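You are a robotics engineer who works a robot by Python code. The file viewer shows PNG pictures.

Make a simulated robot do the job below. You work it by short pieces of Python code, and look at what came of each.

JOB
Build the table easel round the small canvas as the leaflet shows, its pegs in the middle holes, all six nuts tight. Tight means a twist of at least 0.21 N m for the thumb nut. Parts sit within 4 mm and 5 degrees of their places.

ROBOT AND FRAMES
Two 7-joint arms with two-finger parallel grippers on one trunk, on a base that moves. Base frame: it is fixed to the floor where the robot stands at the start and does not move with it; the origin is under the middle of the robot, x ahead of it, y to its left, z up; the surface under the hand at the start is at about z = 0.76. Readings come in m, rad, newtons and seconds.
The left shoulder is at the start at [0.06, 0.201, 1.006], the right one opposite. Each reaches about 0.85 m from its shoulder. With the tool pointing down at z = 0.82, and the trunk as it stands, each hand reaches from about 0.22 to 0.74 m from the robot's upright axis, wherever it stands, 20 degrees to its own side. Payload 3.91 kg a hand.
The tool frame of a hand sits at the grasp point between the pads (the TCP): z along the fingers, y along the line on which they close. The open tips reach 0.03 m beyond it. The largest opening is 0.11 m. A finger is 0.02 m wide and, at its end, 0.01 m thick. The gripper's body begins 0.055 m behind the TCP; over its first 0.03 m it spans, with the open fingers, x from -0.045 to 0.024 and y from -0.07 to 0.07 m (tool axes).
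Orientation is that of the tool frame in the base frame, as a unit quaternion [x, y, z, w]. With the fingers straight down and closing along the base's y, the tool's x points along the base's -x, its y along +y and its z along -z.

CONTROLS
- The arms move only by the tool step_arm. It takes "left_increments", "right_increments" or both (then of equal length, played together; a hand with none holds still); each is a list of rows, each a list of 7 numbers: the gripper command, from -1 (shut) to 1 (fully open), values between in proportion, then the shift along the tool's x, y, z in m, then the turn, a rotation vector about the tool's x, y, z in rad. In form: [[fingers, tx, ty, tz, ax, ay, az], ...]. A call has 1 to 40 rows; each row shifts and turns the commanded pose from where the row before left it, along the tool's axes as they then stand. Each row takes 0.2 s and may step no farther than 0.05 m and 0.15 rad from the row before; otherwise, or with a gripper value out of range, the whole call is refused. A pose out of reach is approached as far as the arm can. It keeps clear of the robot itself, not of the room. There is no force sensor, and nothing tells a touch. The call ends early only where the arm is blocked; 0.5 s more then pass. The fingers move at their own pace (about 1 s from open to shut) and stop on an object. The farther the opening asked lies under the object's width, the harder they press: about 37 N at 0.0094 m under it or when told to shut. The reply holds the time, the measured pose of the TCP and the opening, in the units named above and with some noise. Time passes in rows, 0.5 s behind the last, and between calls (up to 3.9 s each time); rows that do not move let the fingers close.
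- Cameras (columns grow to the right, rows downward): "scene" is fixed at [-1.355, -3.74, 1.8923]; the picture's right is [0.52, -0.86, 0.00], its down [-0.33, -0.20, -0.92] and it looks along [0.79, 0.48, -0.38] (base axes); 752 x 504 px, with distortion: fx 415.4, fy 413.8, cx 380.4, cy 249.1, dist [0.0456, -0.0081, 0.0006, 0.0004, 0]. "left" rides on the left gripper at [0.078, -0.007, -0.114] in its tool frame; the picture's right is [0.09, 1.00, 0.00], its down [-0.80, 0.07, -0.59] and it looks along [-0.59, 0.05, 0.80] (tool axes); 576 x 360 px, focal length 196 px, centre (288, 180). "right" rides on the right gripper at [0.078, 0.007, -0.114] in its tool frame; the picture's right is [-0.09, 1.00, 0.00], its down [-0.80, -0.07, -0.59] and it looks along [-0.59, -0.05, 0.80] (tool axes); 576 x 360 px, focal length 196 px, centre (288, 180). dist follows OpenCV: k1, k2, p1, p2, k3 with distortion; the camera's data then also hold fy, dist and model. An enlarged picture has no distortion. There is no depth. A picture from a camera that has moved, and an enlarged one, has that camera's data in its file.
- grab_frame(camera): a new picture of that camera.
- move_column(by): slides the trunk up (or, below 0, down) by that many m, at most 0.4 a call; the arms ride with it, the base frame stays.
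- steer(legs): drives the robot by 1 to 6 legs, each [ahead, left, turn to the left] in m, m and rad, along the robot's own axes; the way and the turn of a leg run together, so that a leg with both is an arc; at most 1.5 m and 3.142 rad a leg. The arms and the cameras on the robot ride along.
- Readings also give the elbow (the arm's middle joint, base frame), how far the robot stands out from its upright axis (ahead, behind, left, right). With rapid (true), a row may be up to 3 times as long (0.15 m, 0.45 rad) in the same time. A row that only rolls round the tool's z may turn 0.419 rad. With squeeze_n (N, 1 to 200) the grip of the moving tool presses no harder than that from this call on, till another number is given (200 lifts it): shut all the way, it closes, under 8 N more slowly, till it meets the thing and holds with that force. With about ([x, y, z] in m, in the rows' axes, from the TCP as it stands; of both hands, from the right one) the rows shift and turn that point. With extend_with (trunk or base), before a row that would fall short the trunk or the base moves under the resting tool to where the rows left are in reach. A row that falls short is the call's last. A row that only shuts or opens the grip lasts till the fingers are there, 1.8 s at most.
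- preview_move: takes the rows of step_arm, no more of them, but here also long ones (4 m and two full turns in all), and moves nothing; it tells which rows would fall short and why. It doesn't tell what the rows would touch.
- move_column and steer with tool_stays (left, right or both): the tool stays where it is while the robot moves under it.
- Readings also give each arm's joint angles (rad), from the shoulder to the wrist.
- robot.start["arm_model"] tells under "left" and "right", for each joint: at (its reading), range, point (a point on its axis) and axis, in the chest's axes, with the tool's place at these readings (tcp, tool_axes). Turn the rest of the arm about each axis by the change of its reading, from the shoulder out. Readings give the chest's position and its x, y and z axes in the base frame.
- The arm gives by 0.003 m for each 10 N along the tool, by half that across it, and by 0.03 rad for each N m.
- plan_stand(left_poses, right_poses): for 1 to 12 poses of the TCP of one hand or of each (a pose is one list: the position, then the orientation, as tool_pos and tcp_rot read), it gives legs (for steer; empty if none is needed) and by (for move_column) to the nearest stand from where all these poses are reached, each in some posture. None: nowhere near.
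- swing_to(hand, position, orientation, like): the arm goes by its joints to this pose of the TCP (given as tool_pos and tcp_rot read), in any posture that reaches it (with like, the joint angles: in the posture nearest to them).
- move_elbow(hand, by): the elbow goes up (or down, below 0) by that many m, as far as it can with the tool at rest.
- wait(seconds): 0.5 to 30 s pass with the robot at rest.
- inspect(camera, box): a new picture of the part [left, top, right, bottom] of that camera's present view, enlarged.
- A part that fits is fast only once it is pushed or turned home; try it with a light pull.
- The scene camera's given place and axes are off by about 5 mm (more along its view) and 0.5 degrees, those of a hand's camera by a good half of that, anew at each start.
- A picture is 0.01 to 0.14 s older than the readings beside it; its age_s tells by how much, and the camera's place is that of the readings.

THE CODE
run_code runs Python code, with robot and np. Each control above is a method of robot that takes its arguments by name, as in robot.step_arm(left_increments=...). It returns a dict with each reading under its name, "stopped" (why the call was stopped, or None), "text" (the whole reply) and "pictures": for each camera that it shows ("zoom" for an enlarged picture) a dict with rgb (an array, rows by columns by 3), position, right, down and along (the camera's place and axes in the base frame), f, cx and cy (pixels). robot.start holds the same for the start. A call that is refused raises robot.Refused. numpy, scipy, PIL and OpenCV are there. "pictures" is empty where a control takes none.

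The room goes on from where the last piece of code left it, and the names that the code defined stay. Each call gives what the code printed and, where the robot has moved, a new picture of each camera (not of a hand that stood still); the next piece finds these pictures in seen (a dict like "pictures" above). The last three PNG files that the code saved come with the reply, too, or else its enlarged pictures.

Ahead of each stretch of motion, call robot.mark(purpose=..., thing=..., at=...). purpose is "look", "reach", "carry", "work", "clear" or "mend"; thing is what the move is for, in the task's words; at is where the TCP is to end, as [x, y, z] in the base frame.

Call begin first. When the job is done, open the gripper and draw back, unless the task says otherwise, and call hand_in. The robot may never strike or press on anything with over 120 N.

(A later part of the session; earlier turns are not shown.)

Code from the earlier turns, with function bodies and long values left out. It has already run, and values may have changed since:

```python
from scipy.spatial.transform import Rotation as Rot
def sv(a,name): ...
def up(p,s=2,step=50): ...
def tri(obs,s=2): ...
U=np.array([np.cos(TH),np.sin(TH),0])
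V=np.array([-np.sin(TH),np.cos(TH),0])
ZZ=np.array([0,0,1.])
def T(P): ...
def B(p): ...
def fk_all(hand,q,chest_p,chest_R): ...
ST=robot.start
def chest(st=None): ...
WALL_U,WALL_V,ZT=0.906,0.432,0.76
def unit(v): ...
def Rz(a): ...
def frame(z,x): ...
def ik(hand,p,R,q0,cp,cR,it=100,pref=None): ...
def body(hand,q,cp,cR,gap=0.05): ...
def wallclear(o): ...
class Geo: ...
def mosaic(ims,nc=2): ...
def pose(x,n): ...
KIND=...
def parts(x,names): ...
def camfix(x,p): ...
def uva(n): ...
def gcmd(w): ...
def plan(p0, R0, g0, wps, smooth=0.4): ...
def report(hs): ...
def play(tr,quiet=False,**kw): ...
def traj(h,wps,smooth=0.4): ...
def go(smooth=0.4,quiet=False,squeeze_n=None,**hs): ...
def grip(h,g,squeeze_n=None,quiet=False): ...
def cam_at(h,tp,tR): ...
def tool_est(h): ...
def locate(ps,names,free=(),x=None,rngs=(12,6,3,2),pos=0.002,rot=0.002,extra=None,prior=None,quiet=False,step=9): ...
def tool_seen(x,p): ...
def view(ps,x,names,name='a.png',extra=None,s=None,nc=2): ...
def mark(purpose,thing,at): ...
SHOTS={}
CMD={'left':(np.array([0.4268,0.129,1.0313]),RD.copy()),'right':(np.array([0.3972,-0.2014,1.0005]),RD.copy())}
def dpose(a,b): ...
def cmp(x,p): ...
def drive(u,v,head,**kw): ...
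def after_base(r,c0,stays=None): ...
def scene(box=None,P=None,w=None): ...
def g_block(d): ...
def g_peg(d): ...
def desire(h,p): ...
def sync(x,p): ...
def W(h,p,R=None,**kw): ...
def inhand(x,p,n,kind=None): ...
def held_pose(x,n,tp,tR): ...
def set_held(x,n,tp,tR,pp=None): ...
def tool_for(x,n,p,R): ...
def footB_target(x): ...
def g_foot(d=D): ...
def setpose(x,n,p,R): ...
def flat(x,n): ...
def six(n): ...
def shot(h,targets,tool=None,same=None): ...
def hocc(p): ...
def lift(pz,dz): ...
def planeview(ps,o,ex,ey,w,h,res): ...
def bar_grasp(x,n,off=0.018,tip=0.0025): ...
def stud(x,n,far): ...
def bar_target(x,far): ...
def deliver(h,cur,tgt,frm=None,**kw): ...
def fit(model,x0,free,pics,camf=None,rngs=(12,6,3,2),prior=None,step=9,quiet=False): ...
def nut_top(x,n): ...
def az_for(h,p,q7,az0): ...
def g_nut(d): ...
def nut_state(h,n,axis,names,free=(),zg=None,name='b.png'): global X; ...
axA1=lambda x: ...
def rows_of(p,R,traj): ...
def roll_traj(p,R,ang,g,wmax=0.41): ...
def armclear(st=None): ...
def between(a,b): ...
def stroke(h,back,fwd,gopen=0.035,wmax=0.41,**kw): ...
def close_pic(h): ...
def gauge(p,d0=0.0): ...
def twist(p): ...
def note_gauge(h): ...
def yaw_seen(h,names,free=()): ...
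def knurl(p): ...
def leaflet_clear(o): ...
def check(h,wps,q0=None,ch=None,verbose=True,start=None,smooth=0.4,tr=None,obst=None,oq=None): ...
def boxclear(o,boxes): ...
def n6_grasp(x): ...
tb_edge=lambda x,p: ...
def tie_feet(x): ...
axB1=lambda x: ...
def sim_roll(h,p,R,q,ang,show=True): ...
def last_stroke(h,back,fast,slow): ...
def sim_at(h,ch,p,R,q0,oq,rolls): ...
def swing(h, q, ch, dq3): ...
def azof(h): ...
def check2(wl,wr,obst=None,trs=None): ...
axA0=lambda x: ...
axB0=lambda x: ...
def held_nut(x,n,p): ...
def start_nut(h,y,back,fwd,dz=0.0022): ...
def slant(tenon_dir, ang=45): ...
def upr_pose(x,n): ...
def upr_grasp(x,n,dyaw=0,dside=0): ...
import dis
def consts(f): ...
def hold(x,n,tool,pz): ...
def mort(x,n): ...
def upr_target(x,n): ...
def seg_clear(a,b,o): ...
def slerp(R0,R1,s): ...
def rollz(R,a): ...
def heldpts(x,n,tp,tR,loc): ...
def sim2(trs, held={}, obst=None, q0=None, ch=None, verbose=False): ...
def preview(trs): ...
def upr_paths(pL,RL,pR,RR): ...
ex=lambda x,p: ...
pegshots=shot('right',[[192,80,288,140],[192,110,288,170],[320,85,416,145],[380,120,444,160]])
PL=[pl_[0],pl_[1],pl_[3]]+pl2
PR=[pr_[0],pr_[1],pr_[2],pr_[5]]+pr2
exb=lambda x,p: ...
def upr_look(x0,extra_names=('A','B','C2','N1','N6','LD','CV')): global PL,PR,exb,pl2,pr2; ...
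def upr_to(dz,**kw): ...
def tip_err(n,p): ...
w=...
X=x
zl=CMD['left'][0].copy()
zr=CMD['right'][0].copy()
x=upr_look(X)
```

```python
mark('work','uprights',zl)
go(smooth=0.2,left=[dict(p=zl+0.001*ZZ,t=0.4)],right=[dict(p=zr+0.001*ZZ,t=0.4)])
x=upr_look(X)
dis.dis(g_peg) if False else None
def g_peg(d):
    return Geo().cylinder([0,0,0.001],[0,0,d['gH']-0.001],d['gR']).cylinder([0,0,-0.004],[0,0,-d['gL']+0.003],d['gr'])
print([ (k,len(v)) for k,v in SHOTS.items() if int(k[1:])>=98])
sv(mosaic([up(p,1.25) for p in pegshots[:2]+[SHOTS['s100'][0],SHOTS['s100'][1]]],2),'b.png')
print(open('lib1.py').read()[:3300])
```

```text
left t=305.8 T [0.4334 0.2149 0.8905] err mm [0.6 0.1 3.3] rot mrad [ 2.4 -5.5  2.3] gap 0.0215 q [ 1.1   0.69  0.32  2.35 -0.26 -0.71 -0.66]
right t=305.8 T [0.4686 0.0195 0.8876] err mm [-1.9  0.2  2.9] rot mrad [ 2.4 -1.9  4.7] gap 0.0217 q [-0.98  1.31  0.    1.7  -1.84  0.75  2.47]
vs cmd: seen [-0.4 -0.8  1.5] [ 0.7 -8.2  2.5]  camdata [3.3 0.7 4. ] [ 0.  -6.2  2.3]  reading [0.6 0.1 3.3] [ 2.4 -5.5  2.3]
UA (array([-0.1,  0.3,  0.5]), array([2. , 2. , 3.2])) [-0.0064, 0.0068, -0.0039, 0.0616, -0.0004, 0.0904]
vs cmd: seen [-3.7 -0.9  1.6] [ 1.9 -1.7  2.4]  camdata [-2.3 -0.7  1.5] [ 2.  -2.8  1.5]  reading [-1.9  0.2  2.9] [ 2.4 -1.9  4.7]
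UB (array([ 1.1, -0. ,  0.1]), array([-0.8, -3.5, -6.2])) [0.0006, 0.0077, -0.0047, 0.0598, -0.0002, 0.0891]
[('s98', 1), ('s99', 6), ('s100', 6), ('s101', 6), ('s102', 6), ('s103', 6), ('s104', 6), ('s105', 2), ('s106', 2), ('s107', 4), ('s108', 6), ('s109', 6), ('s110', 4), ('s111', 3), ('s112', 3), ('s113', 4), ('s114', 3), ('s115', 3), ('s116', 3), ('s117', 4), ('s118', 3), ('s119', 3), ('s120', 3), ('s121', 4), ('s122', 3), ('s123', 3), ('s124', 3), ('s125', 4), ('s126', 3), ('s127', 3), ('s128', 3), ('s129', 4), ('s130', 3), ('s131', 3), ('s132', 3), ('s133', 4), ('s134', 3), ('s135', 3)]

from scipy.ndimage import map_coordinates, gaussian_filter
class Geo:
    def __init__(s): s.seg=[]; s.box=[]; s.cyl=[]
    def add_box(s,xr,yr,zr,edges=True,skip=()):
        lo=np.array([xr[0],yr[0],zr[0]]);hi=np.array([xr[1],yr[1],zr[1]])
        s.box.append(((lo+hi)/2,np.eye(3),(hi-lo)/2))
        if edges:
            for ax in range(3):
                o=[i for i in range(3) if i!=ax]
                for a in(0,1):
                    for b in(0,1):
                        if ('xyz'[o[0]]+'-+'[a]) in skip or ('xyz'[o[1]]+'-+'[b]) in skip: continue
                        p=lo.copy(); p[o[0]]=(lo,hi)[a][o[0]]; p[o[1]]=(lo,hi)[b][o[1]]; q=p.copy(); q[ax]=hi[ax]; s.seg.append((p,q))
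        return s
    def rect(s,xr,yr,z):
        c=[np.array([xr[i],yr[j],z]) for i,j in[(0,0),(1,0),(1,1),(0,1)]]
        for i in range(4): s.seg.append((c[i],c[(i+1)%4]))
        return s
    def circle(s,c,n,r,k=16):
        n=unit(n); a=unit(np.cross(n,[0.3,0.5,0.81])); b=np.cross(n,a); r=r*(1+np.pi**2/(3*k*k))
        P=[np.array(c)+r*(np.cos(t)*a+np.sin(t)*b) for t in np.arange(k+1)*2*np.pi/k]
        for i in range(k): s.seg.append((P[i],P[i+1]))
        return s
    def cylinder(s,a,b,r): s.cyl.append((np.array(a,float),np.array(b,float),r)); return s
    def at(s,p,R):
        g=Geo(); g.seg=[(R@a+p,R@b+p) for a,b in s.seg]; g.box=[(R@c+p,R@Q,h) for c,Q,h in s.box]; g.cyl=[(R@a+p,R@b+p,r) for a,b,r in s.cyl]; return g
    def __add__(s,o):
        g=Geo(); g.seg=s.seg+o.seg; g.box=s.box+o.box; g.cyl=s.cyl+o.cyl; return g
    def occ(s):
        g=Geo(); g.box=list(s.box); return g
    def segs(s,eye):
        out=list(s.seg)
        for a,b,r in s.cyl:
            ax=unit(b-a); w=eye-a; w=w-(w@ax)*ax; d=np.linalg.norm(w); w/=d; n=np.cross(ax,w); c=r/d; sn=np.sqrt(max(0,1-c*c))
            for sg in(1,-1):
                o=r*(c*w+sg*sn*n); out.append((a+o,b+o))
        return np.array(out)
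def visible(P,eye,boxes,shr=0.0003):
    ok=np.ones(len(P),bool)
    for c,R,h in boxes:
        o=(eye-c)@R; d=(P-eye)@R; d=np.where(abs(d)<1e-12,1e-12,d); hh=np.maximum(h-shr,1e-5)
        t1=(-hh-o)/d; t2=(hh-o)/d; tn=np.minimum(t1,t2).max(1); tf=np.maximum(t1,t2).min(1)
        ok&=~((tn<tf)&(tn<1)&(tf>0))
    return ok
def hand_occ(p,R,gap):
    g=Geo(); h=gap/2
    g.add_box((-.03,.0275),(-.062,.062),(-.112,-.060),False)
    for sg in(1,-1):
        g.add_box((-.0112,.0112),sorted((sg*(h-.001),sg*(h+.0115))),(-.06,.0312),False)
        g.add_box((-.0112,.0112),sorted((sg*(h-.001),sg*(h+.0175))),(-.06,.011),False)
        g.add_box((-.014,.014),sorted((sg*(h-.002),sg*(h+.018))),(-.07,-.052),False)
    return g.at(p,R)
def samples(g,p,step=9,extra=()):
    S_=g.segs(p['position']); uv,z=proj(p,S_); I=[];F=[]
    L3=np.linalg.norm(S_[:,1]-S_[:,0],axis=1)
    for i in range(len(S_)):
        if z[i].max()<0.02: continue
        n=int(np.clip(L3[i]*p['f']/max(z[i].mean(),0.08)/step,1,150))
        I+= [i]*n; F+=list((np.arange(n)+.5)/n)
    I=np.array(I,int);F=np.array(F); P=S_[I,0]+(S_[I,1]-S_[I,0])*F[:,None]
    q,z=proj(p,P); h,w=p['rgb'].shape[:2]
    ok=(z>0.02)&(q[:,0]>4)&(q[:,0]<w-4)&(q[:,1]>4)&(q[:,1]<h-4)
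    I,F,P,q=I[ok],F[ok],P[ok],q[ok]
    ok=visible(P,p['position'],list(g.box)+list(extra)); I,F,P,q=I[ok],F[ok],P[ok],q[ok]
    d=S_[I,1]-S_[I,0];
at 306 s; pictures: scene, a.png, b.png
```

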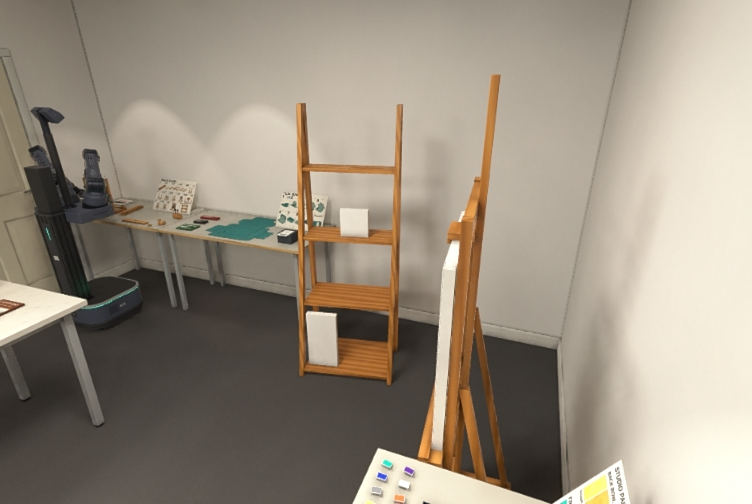

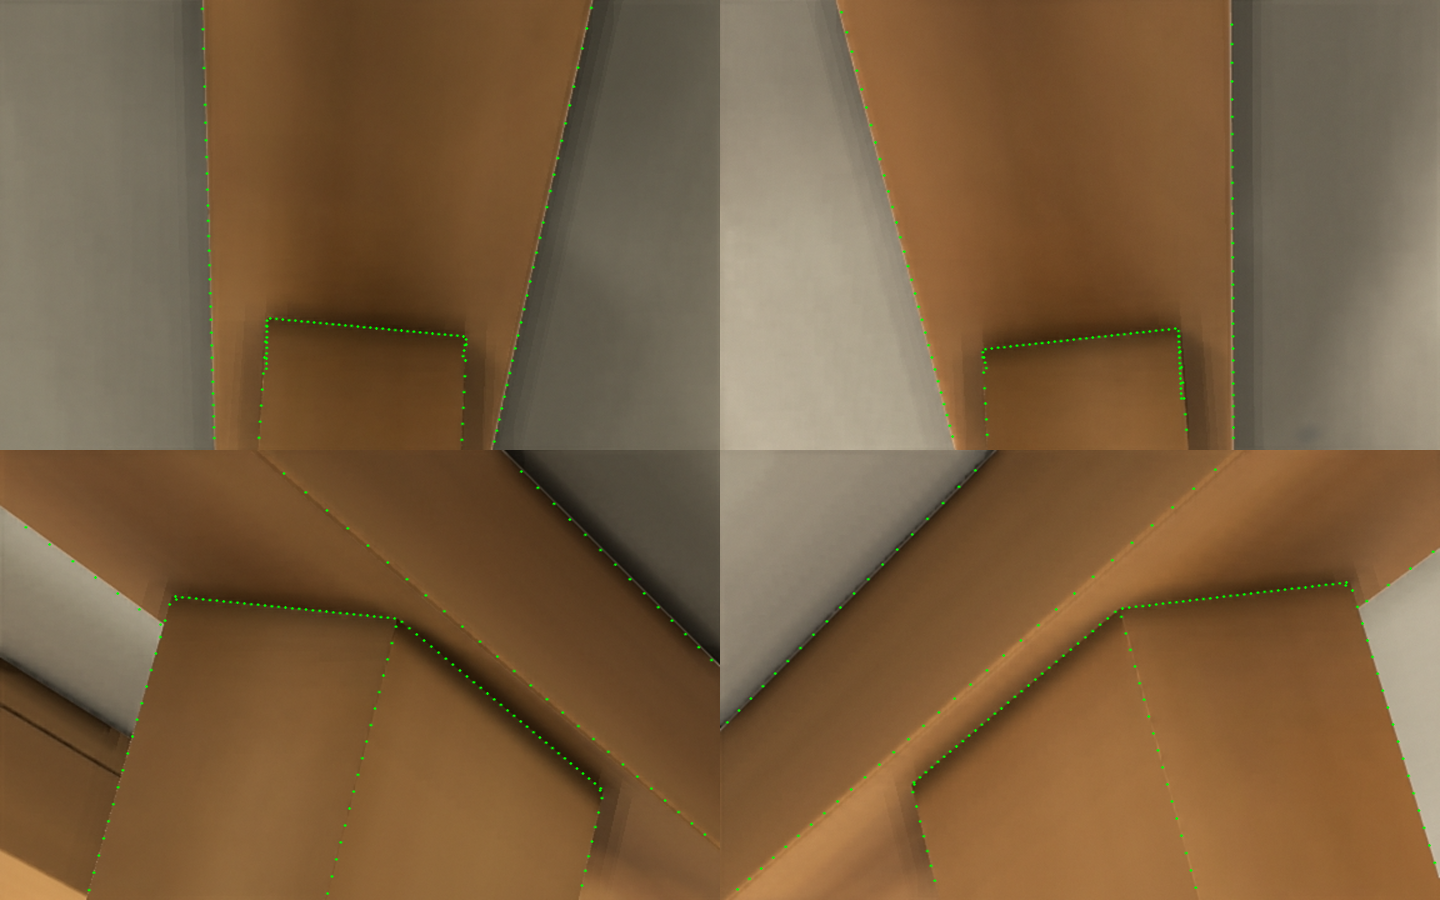

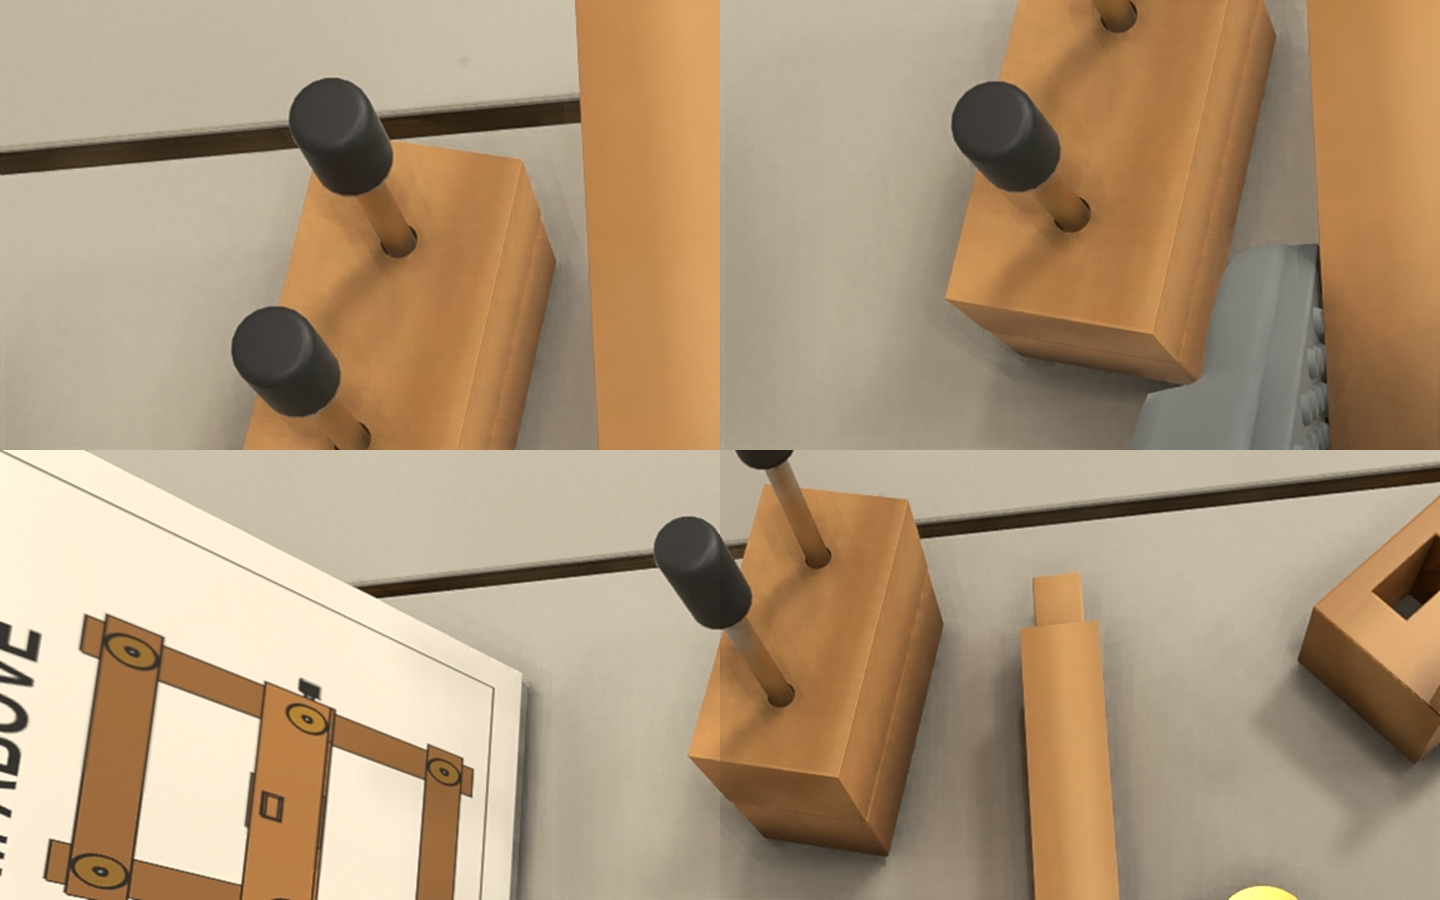

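```python
X=x; sync(x,PL[0]); sync(x,PR[0])
def g_peg(d):
    g=Geo().cylinder([0,0,0.0012],[0,0,d['gH']-0.0012],d['gR']).cylinder([0,0,-0.006],[0,0,-d['gL']+0.002],d['gr'])
    return g
def g_peg2(d):
    g=Geo().cylinder([0,0,0.0012],[0,0,d['gH']-0.0012],d['gR']).cylinder([0,0,-0.010],[0,0,-0.026],d['gr'])
    return g.circle([0,0,d['gH']-0.0005],ZZ,d['gR']-0.0003,20).circle([0,0,0.0005],ZZ,d['gR']-0.0003,20)
KIND['P1']=KIND['P2']=g_peg2
x=dict(X); x.update(gH=0.0145,gR=0.007,gL=0.047,gr=0.0028,P1u=0.596,P1v=-0.559,P1z=0.826,P1a=0,P1r=0,P1p=0,P2u=0.586,P2v=-0.598,P2z=0.826,P2a=0,P2r=0,P2p=0)
ps=pegshots[:3]+SHOTS['s100'][:2]+SHOTS['s102'][:2]
x=locate(ps,['BL','K'],[],x=x)
p0,p1=camfix(x,pegshots[0]),camfix(x,SHOTS['s100'][0])
print(T(tri([(p0,274,342),(p1,688,552-450)],1.25)[0]) if False else '')
view([ps[0],ps[1],ps[3],ps[6]],x,['BL','K','P1','P2'],'a.png')
```

```text
fit n=827 med|r|=0.33 in1px=0.86 s100rx=0.0014(0.0009) s100ry=0.0013(0.0008) s100rz=-0.0002(0.0007) s100tx=0.0007(0.0002) s100ty=0.0012(0.0002) s100tz=0.0016(0.0002) s102rx=0.0000(0.0008) s102ry=0.0017(0.0007) s102rz=0.0000(0.0007) s102tx=0.0004(0.0002) s102ty=-0.0001(0.0001) s102tz=-0.0001(0.0001) s107rx=-0.0003(0.0008) s107ry=0.0005(0.0007) s107rz=-0.0016(0.0004) s107tx=-0.0004(0.0002) s107ty=0.0002(0.0002) s107tz=-0.0004(0.0001)
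at 306 s; pictures: a.png
```

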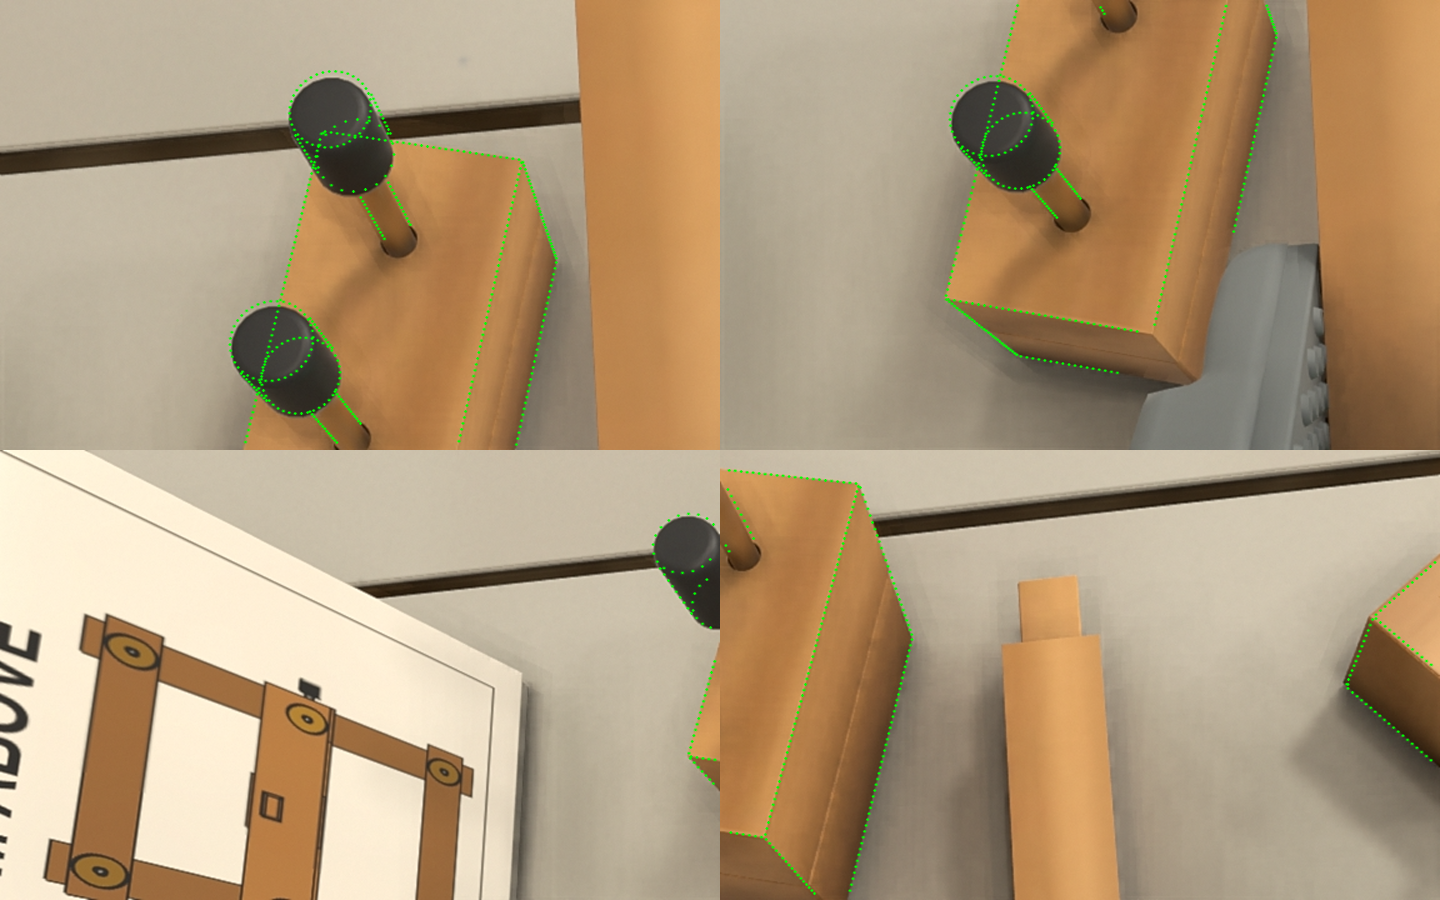

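```python
def headocc(d):
    g=Geo()
    for a in np.radians(np.arange(0,180,30)): g.box.append((np.array([0,0,d['gH']/2]),Rz(a),np.array([d['gR']*0.93,d['gR']*0.27,d['gH']/2-0.0004])))
    return g
def g_peg2(d,L=0.026):
    g=Geo().cylinder([0,0,0.0012],[0,0,d['gH']-0.0012],d['gR']).cylinder([0,0,-0.002],[0,0,-L],d['gr'])
    return g.circle([0,0,d['gH']-0.0005],ZZ,d['gR']-0.0003,20).circle([0,0,0.0005],ZZ,d['gR']-0.0003,20)+headocc(d)
KIND['P1']=KIND['P2']=g_peg2
fr=['gH','gR','gr']+[n+k for n in('P1','P2') for k in 'uvzrp']
x=locate(ps,['BL','K','P1','P2'],fr+uva('BL'),x=x,prior={n+k:0.02 for n in('P1','P2') for k in 'rp'})
view([ps[0],ps[1],ps[3],ps[4]],x,['BL','K','P1','P2'],'a.png')
X=x
```

```text
fit n=1168 med|r|=0.23 in1px=0.84 s100rx=0.0015(0.0008) s100ry=0.0018(0.0007) s100rz=-0.0004(0.0007) s100tx=0.0006(0.0002) s100ty=0.0012(0.0002) s100tz=0.0014(0.0002) s102rx=0.0007(0.0008) s102ry=0.0013(0.0007) s102rz=-0.0006(0.0008) s102tx=-0.0001(0.0002) s102ty=0.0001(0.0002) s102tz=0.0001(0.0002) s107rx=-0.0008(0.0008) s107ry=0.0015(0.0007) s107rz=-0.0011(0.0006) s107tx=-0.0004(0.0002) s107ty=0.0003(0.0002) s107tz=-0.0009(0.0002) gH=0.0143(0.0001) gR=0.0068(0.0000) gr=0.0029(0.0000) P1u=0.5954(0.0001) P1v=-0.5578(0.0002) P1z=0.8265(0.0002) P1r=-0.0012(0.0056) P1p=0.0014(0.0041) P2u=0.5857(0.0001) P2v=-0.5964(0.0003) P2z=0.8266(0.0003) P2r=0.0015(0.0082) P2p=0.0022(0.0042) BLu=0.5906(0.0001) BLv=-0.5773(0.0001) BLa=1.3256(0.0009)
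at 306 s; pictures: a.png
```

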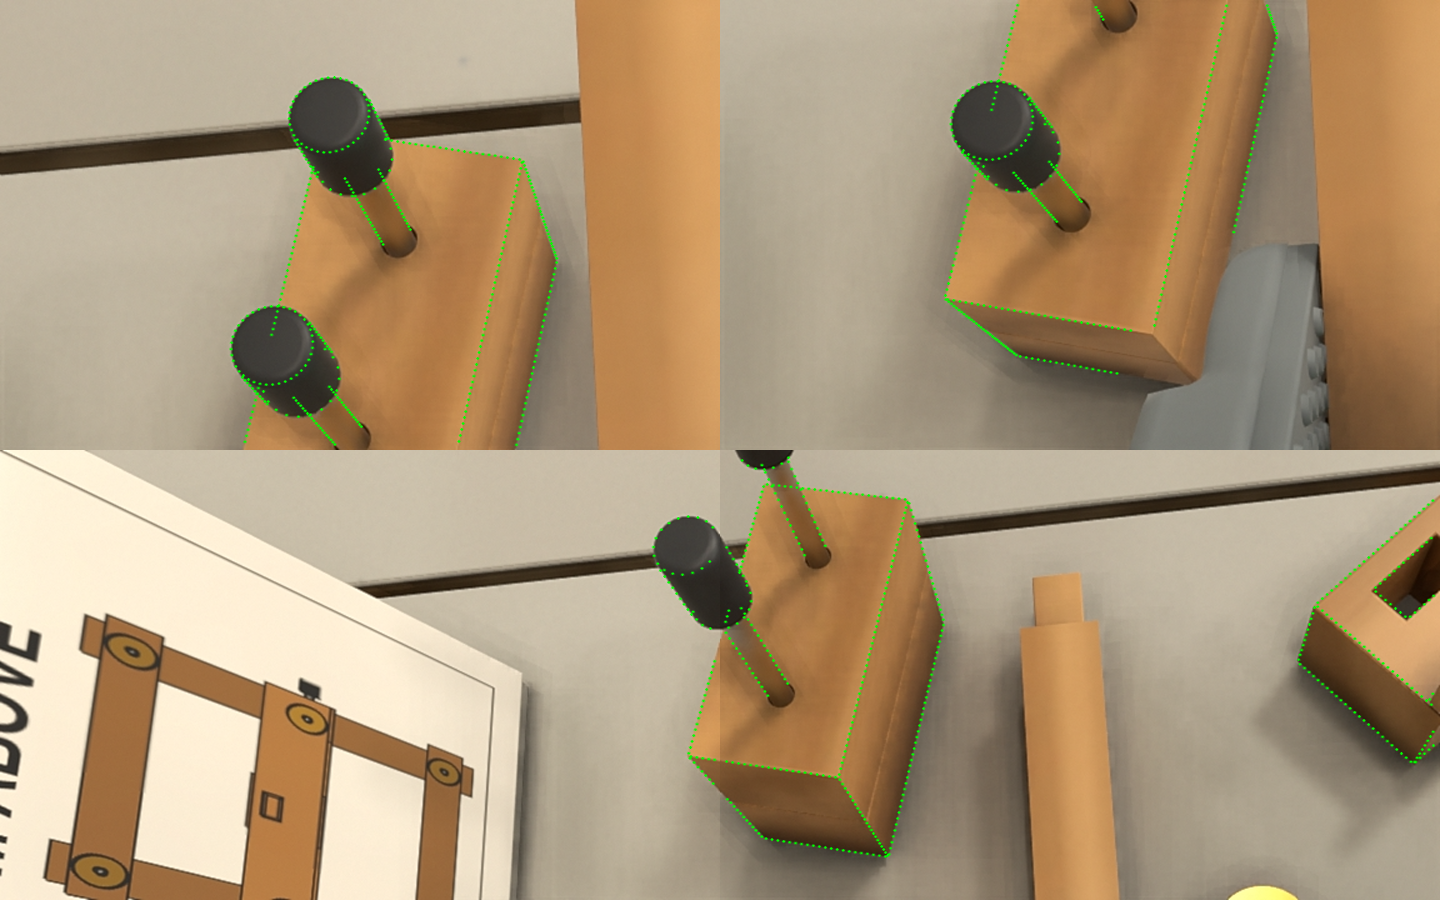

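```python
for n in('UA','UB'):
    tp_=upr_target(X,n); setpose(X,n,*tp_); print(dpose(pose(X,n),tp_),[round(X[k],3) for k in six(n)])
pA,fA,eA=mort(X,'A'); pB,fB,eB=mort(X,'B')
E_=unit(pA-pB); F_=np.cross(E_,ZZ); print(np.linalg.norm(pA-pB),np.degrees(np.arctan2(F_@V,F_@U)),np.degrees(np.arctan2(fA@V,fA@U)),np.degrees(np.arctan2(fB@V,fB@U)))
PG=0.021
def peg_tool(c,a,w,th):
    th=np.radians(th); z=np.cos(th)*a+np.sin(th)*w; xx=np.sin(th)*a-np.cos(th)*w
    return c-PG*z,frame(z,xx)
def peg_pick(x,n,psi,th): 
    p,R=pose(x,n); return peg_tool(p+R[:,2]*x['gH']/2,-R[:,2],Rz(np.radians(psi))@U,th)
def peg_ins(x,n,phi,th,out):   # out: head underside from outer face
    p,R=pose(x,n); a=R[:,1]*np.sign(R[:,1]@E_)*(-1 if n=='UA' else 1)
    c=p+R[:,0]*x['uH']-a*(x['uW']/2+out+x['gH']/2); ph=np.radians(phi)
    f=unit(F_-(F_@a)*a); return peg_tool(c,a,np.cos(ph)*f-np.sin(ph)*ZZ,th)
OB=parts(X,['A','B','C1','C2','UA','UB','LD','M','TB','K','CV']).box
def probe(h,tool,q0,g=0.02):
    q,e=ik(h,*tool,np.array(q0),*chest()); b=body(h,q,*chest(),g)
    return q,'e %.4f q %s wall %.3f %s obst %.3f %s z %.3f elbow %s'%(e,q.round(2),*wallclear(b),*boxclear(b,OB),min(P[:,2].min()-r-ZT for P,r in b.values()),T(b['elbow'][0][0]).round(2))
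ql=np.array(ST['left_joint angles']); qr=np.array(ST['right_joint angles'])
for th in(60,68):
    for phi in(25,40,55):
        print('L ins',th,phi,probe('left',peg_ins(X,'UA',phi,th,0.055),ql)[1])
for phi in(25,40,55): print('R ins',phi,probe('right',peg_ins(X,'UB',phi,55,0.055),qr)[1])
for psi in(-40,-55,-70): print('L pick',psi,probe('left',peg_pick(X,'P1',psi,66),[-0.8,1,0,1,0,0,0])[1])
for psi in(-20,0,20): print('R pick',psi,probe('right',peg_pick(X,'P2',psi,55),[0,1,0,1.5,0,0,0])[1])
```

```text
(array([-0.,  0.,  0.]), array([-0.,  0.,  0.])) [np.float64(0.453), np.float64(0.217), np.float64(0.781), np.float64(0.165), np.float64(0.0), np.float64(-1.571)]
(array([0., 0., 0.]), array([ 0., -0.,  0.])) [np.float64(0.487), np.float64(0.022), np.float64(0.781), np.float64(0.162), np.float64(-0.0), np.float64(-1.571)]
0.19834406090129644 9.622322788059462 9.475323114926374 9.298504927041694
L ins 60 25 e 0.0000 q [ 2.06  1.54  1.32  1.78 -0.56  0.55  0.2 ] wall 0.019 wrist/left obst 0.049 fing/10 z 0.072 elbow [-0.04  0.33  1.06]
L ins 60 40 e 0.0000 q [ 1.9   1.18  1.1   1.8  -0.27  0.46  0.27] wall 0.014 wrist/left obst 0.049 fing/10 z 0.075 elbow [0.03 0.36 1.18]
L ins 60 55 e 0.0000 q [1.63 0.88 0.78 1.76 0.08 0.52 0.28] wall 0.009 fore/left obst 0.049 fing/10 z 0.077 elbow [0.12 0.35 1.26]
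L ins 68 25 e 0.0000 q [ 2.1   1.54  1.3   1.9  -0.72  0.34  0.35] wall 0.046 wrist/left obst 0.049 fing/10 z 0.075 elbow [-0.05  0.32  1.07]
L ins 68 40 e 0.0000 q [ 1.92  1.13  1.08  1.92 -0.34  0.23  0.36] wall 0.022 upper/left obst 0.049 fing/10 z 0.076 elbow [0.03 0.36 1.19]
L ins 68 55 e 0.0001 q [1.61 0.82 0.76 1.87 0.09 0.31 0.3 ] wall 0.028 elbow/left obst 0.050 fing/10 z 0.077 elbow [0.12 0.34 1.28]
R ins 25 e 0.0713 q [ 0.56  1.73  1.    2.   -2.84  0.77  2.98] wall 0.371 fing/back obst 0.052 fing/13 z 0.100 elbow [ 0.39 -0.52  1.  ]
R ins 40 e 0.0001 q [ 0.74  2.03  1.1   2.01 -2.84  0.89  2.73] wall 0.387 fing/back obst 0.049 fing/13 z 0.075 elbow [ 0.33 -0.5   0.91]
R ins 55 e 0.0000 q [ 0.54  1.75  1.07  1.95 -2.45  0.82  2.95] wall 0.382 hous/back obst 0.049 fing/13 z 0.076 elbow [ 0.39 -0.51  1.  ]
L pick -40 e 0.0374 q [-1.02  2.04  0.15  0.3  -1.69  0.99  1.88] wall 0.309 fing/back obst 0.028 cam/21 z 0.051 elbow [ 0.25 -0.27  1.09]
L pick -55 e 0.0367 q [-1.02  2.04  0.14  0.3  -1.69  0.99  1.88] wall 0.309 fing/back obst 0.028 cam/21 z 0.051 elbow [ 0.25 -0.27  1.09]
L pick -70 e 0.0360 q [-1.02  2.04  0.14  0.3  -1.69  0.98  1.88] wall 0.308 fing/back obst 0.028 cam/21 z 0.050 elbow [ 0.25 -0.27  1.09]
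R pick -20 e 0.0000 q [ 0.85  0.93  0.1   1.81 -0.73 -0.63 -0.17] wall 0.309 fing/back obst 0.039 cam/21 z 0.060 elbow [ 0.28 -0.64  1.25]
R pick 0 e 0.0000 q [ 0.86  0.93  0.11  1.8  -0.74 -0.62 -0.17] wall 0.309 fing/back obst 0.040 cam/21 z 0.060 elbow [ 0.28 -0.64  1.25]
R pick 20 e 0.0000 q [ 0.87  0.93  0.12  1.8  -0.76 -0.61 -0.17] wall 0.309 fing/back obst 0.040 cam/21 z 0.060 elbow [ 0.28 -0.65  1.25]
at 306 s; pictures: none, as the robot has not moved
```

```python
def headocc(d):
    g=Geo()
    for a in np.arange(0,180,30): g.box.append((np.array([0,0,d['gH']/2]),Rz(a),np.array([d['gR']*0.93,d['gR']*0.27,d['gH']/2-0.0004])))
    return g
def peg_pick(x,n,psi,th): 
    p,R=pose(x,n); return peg_tool(p+R[:,2]*x['gH']/2,-R[:,2],Rz(psi)@U,th)
for psi in(-45,-55,-65): print('L pick',psi,probe('left',peg_pick(X,'P1',psi,68),[-0.8,1,0,1,0,0,0])[1])
for psi in(-20,0,20): print('R pick',psi,probe('right',peg_pick(X,'P2',psi,55),[0,1,0,1.5,0,0,0])[1])
for phi in(25,40,55): print('R ins',phi,probe('right',peg_ins(X,'UB',phi,55,0.055),[0,0.8,0,2,0,-0.5,0])[1])
for th in(68,75):
  for phi in(25,40,55): print('L ins',th,phi,probe('left',peg_ins(X,'UA',phi,th,0.055),[1,0.7,0,2,0,0.3,0])[1])
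```

```text
L pick -45 e 0.0000 q [-0.94  1.84 -0.28  0.82  0.33 -0.42 -0.16] wall 0.290 fing/back obst 0.060 cam/19 z 0.024 elbow [ 0.29 -0.26  1.14]
L pick -55 e 0.0001 q [-0.72  1.8   0.03  0.83 -0.2  -0.4  -0.16] wall 0.289 fing/back obst 0.081 cam/19 z 0.024 elbow [ 0.35 -0.21  1.14]
L pick -65 e 0.0001 q [-0.46  1.85  0.47  0.77 -0.88 -0.23 -0.13] wall 0.289 fing/back obst 0.086 elbow/13 z 0.024 elbow [ 0.4  -0.15  1.11]
R pick -20 e 0.0000 q [ 0.4   0.99 -0.29  1.9  -0.17 -0.86 -0.05] wall 0.303 fing/back obst 0.035 cam/21 z 0.060 elbow [ 0.36 -0.55  1.27]
R pick 0 e 0.0000 q [ 0.86  0.93  0.11  1.8  -0.74 -0.62 -0.17] wall 0.309 fing/back obst 0.040 cam/21 z 0.060 elbow [ 0.28 -0.64  1.25]
R pick 20 e 0.0002 q [ 1.58  1.48  1.26  1.61 -1.31  0.39 -0.64] wall 0.303 fing/back obst 0.052 cam/20 z 0.060 elbow [ 0.11 -0.69  1.03]
R ins 25 e 0.0000 q [ 0.31  1.59  0.57  2.01 -0.36 -0.98  0.67] wall 0.389 fing/back obst 0.049 fing/13 z 0.069 elbow [ 0.43 -0.48  1.07]
R ins 40 e 0.0000 q [ 0.25  1.46  0.62  2.01 -0.03 -0.77  0.71] wall 0.387 fing/back obst 0.049 fing/13 z 0.075 elbow [ 0.44 -0.47  1.12]
R ins 55 e 0.0000 q [ 0.17  1.33  0.61  1.95  0.34 -0.5   0.68] wall 0.382 hous/back obst 0.049 fing/13 z 0.076 elbow [ 0.44 -0.46  1.17]
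L ins 68 25 e 0.0000 q [ 2.    1.3   1.07  1.9   0.36  0.28 -0.59] wall 0.029 elbow/left obst 0.049 fing/10 z 0.075 elbow [-0.01  0.35  1.14]
L ins 68 40 e 0.0000 q [ 1.82  1.    0.91  1.92  0.49  0.25 -0.38] wall 0.020 upper/left obst 0.049 fing/10 z 0.076 elbow [0.06 0.36 1.23]
L ins 68 55 e 0.0000 q [ 1.49  0.75  0.58  1.87  0.51  0.35 -0.06] wall 0.036 wrist/left obst 0.049 fing/10 z 0.077 elbow [0.16 0.33 1.3 ]
L ins 75 25 e 0.0000 q [ 2.07  1.39  1.15  1.99  0.25  0.07 -0.56] wall 0.041 elbow/left obst 0.050 fing/10 z 0.076 elbow [-0.03  0.34  1.11]
L ins 75 40 e 0.0001 q [ 1.88  1.06  1.01  2.01  0.41  0.02 -0.35] wall 0.022 upper/left obst 0.050 fing/10 z 0.076 elbow [0.04 0.36 1.21]
L ins 75 55 e 0.0000 q [ 1.52  0.74  0.65  1.96  0.51  0.14 -0.05] wall 0.038 elbow/left obst 0.050 fing/10 z 0.078 elbow [0.15 0.33 1.31]
at 306 s; pictures: none, as the robot has not moved
```

```python
def under(psi,th): return peg_tool(np.zeros(3),-ZZ,Rz(psi)@U,th)[1]
def back(t,d): return t[0]-d*t[1][:,2],t[1]
THL,THR,PSL,PSR=68,55,-58,0
tP1=peg_pick(X,'P1',PSL,THL); tP2=peg_pick(X,'P2',PSR,THR)
pL,RL=CMD['left']; pR,RR=CMD['right']
wl=[dict(p=pL-0.04*RL[:,2],v=0.1),dict(p=B([0.40,0.15,0.94]),R=under(-5,30)),dict(p=B([0.405,-0.02,0.95]),R=under(-35,30)),
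    dict(p=B([0.46,-0.28,0.92]),R=under(-55,55)),W('left',*back(tP1,0.09),g=0.03),W('left',*back(tP1,0.035),v=0.1)]
wr=[dict(p=pR-0.04*RR[:,2],v=0.1),dict(p=B([0.44,-0.2,0.94]),R=under(0,40),v=0.25),W('right',*back((tP2[0]-0.03*V,tP2[1]),0.15),g=0.03,v=0.25)]
trs={'left':plan(pL,RL,0.036,wl,0.6),'right':plan(pR,RR,0.036,wr,0.6)}
Q=sim2(trs,obst=[b for b in OB],verbose=True)
def lastq(Q): return {h:Q[-1][h] for h in Q[-1]}
Q1=Q; tr1=trs
for i,(qq,t) in enumerate(zip(Q,trs['left'])):
    if i>3: print(i,'%.3f %s'%boxclear(body('left',qq['left'],*chest(),0.036),OB),end='; ')
```

```text
0 {'left': array([ 1.09,  0.68,  0.32,  2.35, -0.25, -0.71, -0.66]), 'right': array([-0.97,  1.31,  0.  ,  1.69, -1.84,  0.75,  2.46])} []
1 {'left': array([ 1.11,  0.65,  0.32,  2.38, -0.27, -0.7 , -0.66]), 'right': array([-0.98,  1.29,  0.01,  1.72, -1.83,  0.76,  2.46])} []
2 {'left': array([ 1.12,  0.6 ,  0.33,  2.42, -0.27, -0.67, -0.65]), 'right': array([-0.99,  1.25,  0.02,  1.77, -1.82,  0.77,  2.48])} []
3 {'left': array([ 1.09,  0.52,  0.33,  2.45, -0.24, -0.59, -0.66]), 'right': array([-0.98,  1.19,  0.01,  1.87, -1.84,  0.77,  2.52])} []
4 {'left': array([ 1.  ,  0.44,  0.32,  2.47, -0.16, -0.45, -0.7 ]), 'right': array([-0.95,  1.11, -0.01,  1.99, -1.9 ,  0.77,  2.6 ])} []
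5 {'left': array([ 0.86,  0.38,  0.27,  2.48, -0.05, -0.33, -0.77]), 'right': array([-0.89,  1.04, -0.04,  2.12, -1.99,  0.76,  2.67])} []
6 {'left': array([ 0.71,  0.37,  0.22,  2.49,  0.05, -0.28, -0.85]), 'right': array([-0.82,  0.96, -0.07,  2.24, -2.09,  0.75,  2.74])} []
7 {'left': array([ 0.55,  0.38,  0.19,  2.51,  0.12, -0.27, -0.91]), 'right': array([-0.73,  0.89, -0.11,  2.35, -2.25,  0.77,  2.81])} []
8 {'left': array([ 0.4 ,  0.41,  0.17,  2.52,  0.19, -0.28, -0.97]), 'right': array([-0.6 ,  0.84, -0.15,  2.44, -2.45,  0.81,  2.89])} []
9 {'left': array([ 0.27,  0.46,  0.17,  2.52,  0.25, -0.3 , -1.  ]), 'right': array([-0.44,  0.8 , -0.21,  2.52, -2.7 ,  0.89,  2.94])} []
10 {'left': array([ 0.18,  0.54,  0.21,  2.5 ,  0.27, -0.35, -1.  ]), 'right': array([ 0.1 ,  0.74,  0.08,  2.56, -2.84,  1.01,  2.66])} []
11 {'left': array([ 0.13,  0.63,  0.27,  2.48,  0.27, -0.43, -0.98]), 'right': array([ 1.  ,  0.88,  0.77,  2.55, -2.84,  1.05,  2.  ])} []
12 {'left': array([ 0.09,  0.74,  0.32,  2.44,  0.24, -0.52, -0.96]), 'right': array([ 1.44,  1.02,  1.04,  2.51, -2.83,  0.91,  1.62])} []
13 {'left': array([ 0.05,  0.85,  0.36,  2.38,  0.21, -0.59, -0.96]), 'right': array([ 1.66,  1.03,  1.12,  2.43, -2.84,  0.69,  1.48])} []
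14 {'left': array([ 0.01,  0.95,  0.39,  2.32,  0.17, -0.65, -0.96]), 'right': array([ 1.81,  1.03,  1.17,  2.32, -2.83,  0.49,  1.37])} []
15 {'left': array([-0.03,  1.05,  0.42,  2.24,  0.13, -0.69, -0.97]), 'right': array([ 1.88,  1.02,  1.17,  2.22, -2.84,  0.32,  1.35])} []
16 {'left': array([-0.06,  1.14,  0.44,  2.14,  0.08, -0.7 , -0.98]), 'right': array([ 1.9 ,  1.01,  1.17,  2.15, -2.84,  0.22,  1.33])} []
17 {'left': array([-0.1 ,  1.23,  0.46,  2.04,  0.04, -0.7 , -0.98]), 'right': array([ 1.91,  1.01,  1.17,  2.12, -2.84,  0.19,  1.32])} []
18 {'left': array([-0.14,  1.32,  0.47,  1.91,  0.01, -0.69, -0.98]), 'right': array([ 1.91,  1.01,  1.17,  2.12, -2.84,  0.19,  1.32])} []
19 {'left': array([-0.17,  1.41,  0.49,  1.78, -0.02, -0.66, -0.98]), 'right': array([ 1.91,  1.01,  1.17,  2.12, -2.84,  0.19,  1.32])} []
20 {'left': array([-0.21,  1.5 ,  0.52,  1.63, -0.06, -0.63, -0.97]), 'right': array([ 1.91,  1.01,  1.17,  2.12, -2.84,  0.19,  1.32])} []
21 {'left': array([-0.24,  1.59,  0.54,  1.48, -0.11, -0.58, -0.96]), 'right': array([ 1.91,  1.01,  1.17,  2.12, -2.84,  0.19,  1.32])} []
22 {'left': array([-0.27,  1.66,  0.56,  1.34, -0.14, -0.53, -0.95]), 'right': array([ 1.91,  1.01,  1.17,  2.12, -2.84,  0.19,  1.32])} []
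23 {'left': array([-0.31,  1.72,  0.58,  1.22, -0.17, -0.48, -0.94]), 'right': array([ 1.91,  1.01,  1.17,  2.12, -2.84,  0.19,  1.32])} []
24 {'left': array([-0.33,  1.76,  0.59,  1.13, -0.17, -0.44, -0.93]), 'right': array([ 1.91,  1.01,  1.17,  2.12, -2.84,  0.19,  1.32])} []
25 {'left': array([-0.35,  1.78,  0.6 ,  1.07, -0.18, -0.41, -0.93]), 'right': array([ 1.91,  1.01,  1.17,  2.12, -2.84,  0.19,  1.32])} []
26 {'left': array([-0.35,  1.79,  0.6 ,  1.05, -0.18, -0.4 , -0.93]), 'right': array([ 1.91,  1.01,  1.17,  2.12, -2.84,  0.19,  1.32])} []
rows 27 ik 0.0002 max dq 0.90 | left wall 0.063 elbow/left@0; left leaflet 0.115 fing@26; left z 0.036 cam@26; left obst 0.004 fing/10@2; right wall 0.365 hous/left@0; right leaflet 0.265 fing@17; right z 0.129 cam@0; right obst -0.000 fing/13@2; arms 0.075 wrist-wrist@1
  q end {'left': array([-0.35,  1.79,  0.6 ,  1.05, -0.18, -0.4 , -0.93]), 'right': array([ 1.91,  1.01,  1.17,  2.12, -2.84,  0.19,  1.32])}
4 0.016 fing/10; 5 0.033 fing/10; 6 0.051 hous/10; 7 0.060 fing/13; 8 0.045 fing/13; 9 0.036 fing/13; 10 0.041 hous/13; 11 0.047 hous/13; 12 0.068 hous/13; 13 0.087 hous/13; 14 0.099 fore/13; 15 0.091 fore/13; 16 0.083 fore/13; 17 0.077 fore/15; 18 0.073 fore/13; 19 0.063 elbow/15; 20 0.041 elbow/15; 21 0.027 elbow/15; 22 0.025 elbow/13; 23 0.031 elbow/13; 24 0.040 elbow/13; 25 0.047 elbow/13; 26 0.049 elbow/13;
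at 306 s; pictures: none, as the robot has not moved
```

```python
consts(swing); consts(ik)
ch=chest()
def elb(h,q): return T(body(h,q,*chest())['elbow'][0][0])
def swivels(h,q,ds):
    tp,tR=fk_all(h,q,*chest())[:2]; out=[]
    for d in ds:
        qq=swing(h,np.array(q),chest(),d); qq=qq[0] if isinstance(qq,tuple) else qq
        out.append(qq); print(d,np.round(qq,2),elb(h,qq).round(3))
    return out
qs=swivels('left',ql,[0,-0.2,-0.4,-0.6,-0.8,-1.0])
print(T(np.array(ST['left_elbow'])))
```

```text
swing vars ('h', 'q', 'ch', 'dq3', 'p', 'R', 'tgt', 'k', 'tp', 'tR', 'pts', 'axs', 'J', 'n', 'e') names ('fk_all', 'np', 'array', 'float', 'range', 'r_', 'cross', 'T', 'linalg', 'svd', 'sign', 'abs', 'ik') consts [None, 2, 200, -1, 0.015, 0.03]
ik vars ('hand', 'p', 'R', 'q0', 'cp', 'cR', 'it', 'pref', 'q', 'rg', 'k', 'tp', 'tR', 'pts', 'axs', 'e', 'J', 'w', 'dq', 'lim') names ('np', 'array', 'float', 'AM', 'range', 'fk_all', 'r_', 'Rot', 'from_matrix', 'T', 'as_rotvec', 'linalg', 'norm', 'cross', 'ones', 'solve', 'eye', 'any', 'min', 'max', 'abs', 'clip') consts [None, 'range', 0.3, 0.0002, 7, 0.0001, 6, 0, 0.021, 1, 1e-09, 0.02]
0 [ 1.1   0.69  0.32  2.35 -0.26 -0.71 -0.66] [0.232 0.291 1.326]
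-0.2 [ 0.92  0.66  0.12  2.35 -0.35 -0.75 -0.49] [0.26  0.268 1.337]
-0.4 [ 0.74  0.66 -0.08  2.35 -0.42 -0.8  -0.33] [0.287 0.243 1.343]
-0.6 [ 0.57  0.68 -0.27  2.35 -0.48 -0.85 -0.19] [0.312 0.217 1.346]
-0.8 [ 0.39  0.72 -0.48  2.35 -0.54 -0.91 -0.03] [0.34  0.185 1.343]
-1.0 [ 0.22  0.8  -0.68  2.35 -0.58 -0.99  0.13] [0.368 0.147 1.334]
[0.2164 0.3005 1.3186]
at 306 s; pictures: none, as the robot has not moved
```

```python
PSL=-52; tP1=peg_pick(X,'P1',PSL,THL)
bl=(pL-0.04*RL[:,2],RL); br=(pR-0.04*RR[:,2],RR)
def peg_reach():
    wl=[dict(p=B([0.395,0.15,0.95]),R=under(-5,30)),dict(p=B([0.40,-0.02,0.97]),R=under(-35,30)),
        dict(p=B([0.46,-0.30,0.96]),R=under(-52,55)),W('left',*back(tP1,0.09),g=0.03),W('left',*back(tP1,0.035),v=0.1)]
    wr=[dict(p=B([0.45,-0.15,0.94]),R=under(10,10)),dict(p=B([0.46,-0.42,0.94]),R=under(-10,0),v=0.25),W('right',*back((tP2[0]-0.03*V,tP2[1]),0.15),g=0.03,v=0.25)]
    return wl,wr
wl,wr=peg_reach()
for q0l in (ql,qs[2],qs[3]):
    q0={'left':ik('left',*bl,q0l,*ch)[0],'right':ik('right',*br,qr,*ch)[0]}
    trs={'left':plan(*bl,0.036,wl,0.6),'right':plan(*br,0.036,wr,0.6)}
    Q=sim2(trs,obst=OB,q0=q0)
    print(' '.join('%.3f'%boxclear(body('left',qq['left'],*ch,0.036),OB)[0] for qq in Q))
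print(np.array([qq['right'] for qq in Q]).round(2))
```

```text
rows 26 ik 0.0002 max dq 0.42 | left wall 0.081 elbow/left@0; left leaflet 0.119 fing@25; left z 0.036 cam@25; left obst 0.012 fing/10@0; right wall 0.375 hous/left@0; right leaflet 0.262 fing@14; right z 0.147 cam@20; right obst 0.006 fing/13@0; arms 0.079 wrist-wrist@0
  q end {'left': array([-0.46,  1.77,  0.5 ,  1.07, -0.02, -0.53, -0.88]), 'right': array([ 0.39,  0.73, -0.79,  2.12, -1.06, -1.13,  0.33])}
0.012 0.014 0.019 0.034 0.054 0.065 0.052 0.041 0.047 0.048 0.068 0.089 0.108 0.124 0.128 0.127 0.123 0.117 0.096 0.075 0.064 0.057 0.056 0.059 0.061 0.062
rows 26 ik 0.0002 max dq 0.42 | left wall 0.119 elbow/left@0; left leaflet 0.119 fing@25; left z 0.036 cam@25; left obst 0.012 fing/10@0; right wall 0.375 hous/left@0; right leaflet 0.262 fing@14; right z 0.147 cam@20; right obst 0.006 fing/13@0; arms 0.076 wrist-wrist@0
  q end {'left': array([-0.62,  1.71,  0.21,  1.07, -0.04, -0.53, -0.51]), 'right': array([ 0.39,  0.73, -0.79,  2.12, -1.06, -1.13,  0.33])}
0.012 0.014 0.019 0.034 0.054 0.065 0.052 0.041 0.047 0.048 0.068 0.089 0.108 0.118 0.130 0.146 0.144 0.123 0.101 0.081 0.065 0.057 0.056 0.059 0.061 0.062
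rows 26 ik 0.0002 max dq 0.42 | left wall 0.139 elbow/left@0; left leaflet 0.119 fing@25; left z 0.036 cam@25; left obst 0.012 fing/10@0; right wall 0.375 hous/left@0; right leaflet 0.262 fing@14; right z 0.147 cam@20; right obst 0.006 fing/13@0; arms 0.076 wrist-wrist@0
  q end {'left': array([-0.71,  1.7 ,  0.07,  1.07, -0.05, -0.54, -0.32]), 'right': array([ 0.39,  0.73, -0.79,  2.12, -1.06, -1.13,  0.33])}
0.012 0.014 0.019 0.034 0.054 0.065 0.052 0.041 0.047 0.048 0.068 0.089 0.108 0.116 0.128 0.145 0.144 0.123 0.101 0.081 0.065 0.057 0.056 0.059 0.061 0.062
[[-1.    1.21  0.03  1.79 -1.78  0.77  2.44]
 [-0.95  1.16  0.04  1.84 -1.75  0.71  2.38]
 [-0.88  1.08  0.04  1.89 -1.67  0.63  2.24]
 [-0.77  1.    0.06  1.94 -1.5   0.56  1.99]
 [-0.62  0.92  0.12  1.96 -1.28  0.55  1.68]
 [-0.47  0.86  0.18  1.98 -1.13  0.59  1.43]
 [-0.33  0.8   0.22  2.01 -1.04  0.61  1.28]
 [-0.21  0.74  0.22  2.05 -0.99  0.61  1.18]
 [-0.08  0.68  0.22  2.08 -0.95  0.61  1.08]
 [ 0.05  0.63  0.22  2.08 -0.9   0.62  0.96]
 [ 0.18  0.59  0.21  2.07 -0.85  0.64  0.83]
 [ 0.28  0.54  0.2   2.07 -0.85  0.6   0.75]
 [ 0.36  0.5   0.16  2.1  -0.91  0.5   0.71]
 [ 0.39  0.45  0.07  2.16 -1.07  0.32  0.75]
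 [ 0.18  0.44 -0.31  2.21 -1.42  0.02  1.03]
 [-0.03  0.53 -0.74  2.24 -1.09 -0.35  0.66]
 [ 0.05  0.59 -0.81  2.23 -1.04 -0.6   0.51]
 [ 0.18  0.64 -0.82  2.21 -1.03 -0.82  0.42]
 [ 0.3   0.69 -0.81  2.17 -1.05 -1.    0.36]
 [ 0.37  0.72 -0.8   2.13 -1.06 -1.09  0.34]
 [ 0.39  0.73 -0.79  2.12 -1.06 -1.13  0.33]
 [ 0.39  0.73 -0.79  2.12 -1.06 -1.13  0.33]
 [ 0.39  0.73 -0.79  2.12 -1.06 -1.13  0.33]
 [ 0.39  0.73 -0.79  2.12 -1.06 -1.13  0.33]
 [ 0.39  0.73 -0.79  2.12 -1.06 -1.13  0.33]
 [ 0.39  0.73 -0.79  2.12 -1.06 -1.13  0.33]]
at 306 s; pictures: none, as the robot has not moved
```

```python
def tiltto(az,th,psi):  # tool tilted th from straight down toward azimuth az, camera side as for under(psi,0)
    return Rot.from_rotvec(np.cross(-ZZ,Rz(az)@U)*np.radians(th)).as_matrix()@under(psi,0)
qb=ik('right',*br,qr,*ch)[0]
for PSR in(0,12):
  tP2=peg_pick(X,'P2',PSR,THR)
  for az,th in((60,15),(60,25),(90,20),(40,30)):
    wr=[dict(p=B([0.45,-0.15,0.94]),R=tiltto(30,15,10)),dict(p=B([0.46,-0.40,0.94]),R=tiltto(az,th,0),v=0.25),W('right',*back((tP2[0]-0.02*V,tP2[1]),0.14),g=0.03,v=0.25)]
    q=qb; m=0; tr=plan(*br,0.036,wr,0.6); o=[]
    for p,R,g in tr:
        qn,e=ik('right',p,R,q,*ch); m=max(m,abs(qn-q).max()); 
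        if q[5]*qn[5]<0: o=qn.round(2)
        q=qn
    print(PSR,az,th,len(tr),'maxdq %.2f'%m,o,q.round(2),elb('right',q).round(2))
```

```text
0 60 15 19 maxdq 0.34 [ 0.61  0.44  0.04  2.22 -1.03 -0.11  0.39] [ 0.79  0.6  -0.24  2.13 -1.05 -0.84  0.11] [ 0.23 -0.6   1.35]
0 60 25 19 maxdq 0.33 [ 1.04  0.5   0.48  2.21 -0.96 -0.04  0.2 ] [ 1.16  0.6   0.2   2.13 -1.03 -0.65 -0.06] [ 0.17 -0.64  1.33]
0 90 20 20 maxdq 0.35 [ 1.09  0.5   0.4   2.19 -0.89 -0.16  0.02] [ 1.26  0.61  0.32  2.13 -1.01 -0.59 -0.12] [ 0.16 -0.65  1.32]
0 40 30 17 maxdq 0.38 [] [ 1.87  1.04  1.16  2.13 -2.84  0.24  1.31] [ 0.02 -0.69  1.18]
12 60 15 19 maxdq 0.34 [] [ 1.94  1.18  1.31  1.93 -1.1   0.28 -0.64] [-0.   -0.68  1.13]
12 60 25 19 maxdq 0.33 [] [ 1.93  1.16  1.29  1.93 -1.05  0.26 -0.68] [-0.   -0.68  1.14]
12 90 20 20 maxdq 0.34 [] [ 1.91  1.11  1.25  1.93 -0.88  0.22 -0.81] [ 0.01 -0.69  1.16]
12 40 30 18 maxdq 0.35 [ 1.65  0.76  0.95  2.1  -2.63 -0.03  1.32] [ 1.82  0.93  1.05  1.93 -2.75 -0.16  1.17] [ 0.04 -0.69  1.22]
at 306 s; pictures: none, as the robot has not moved
```

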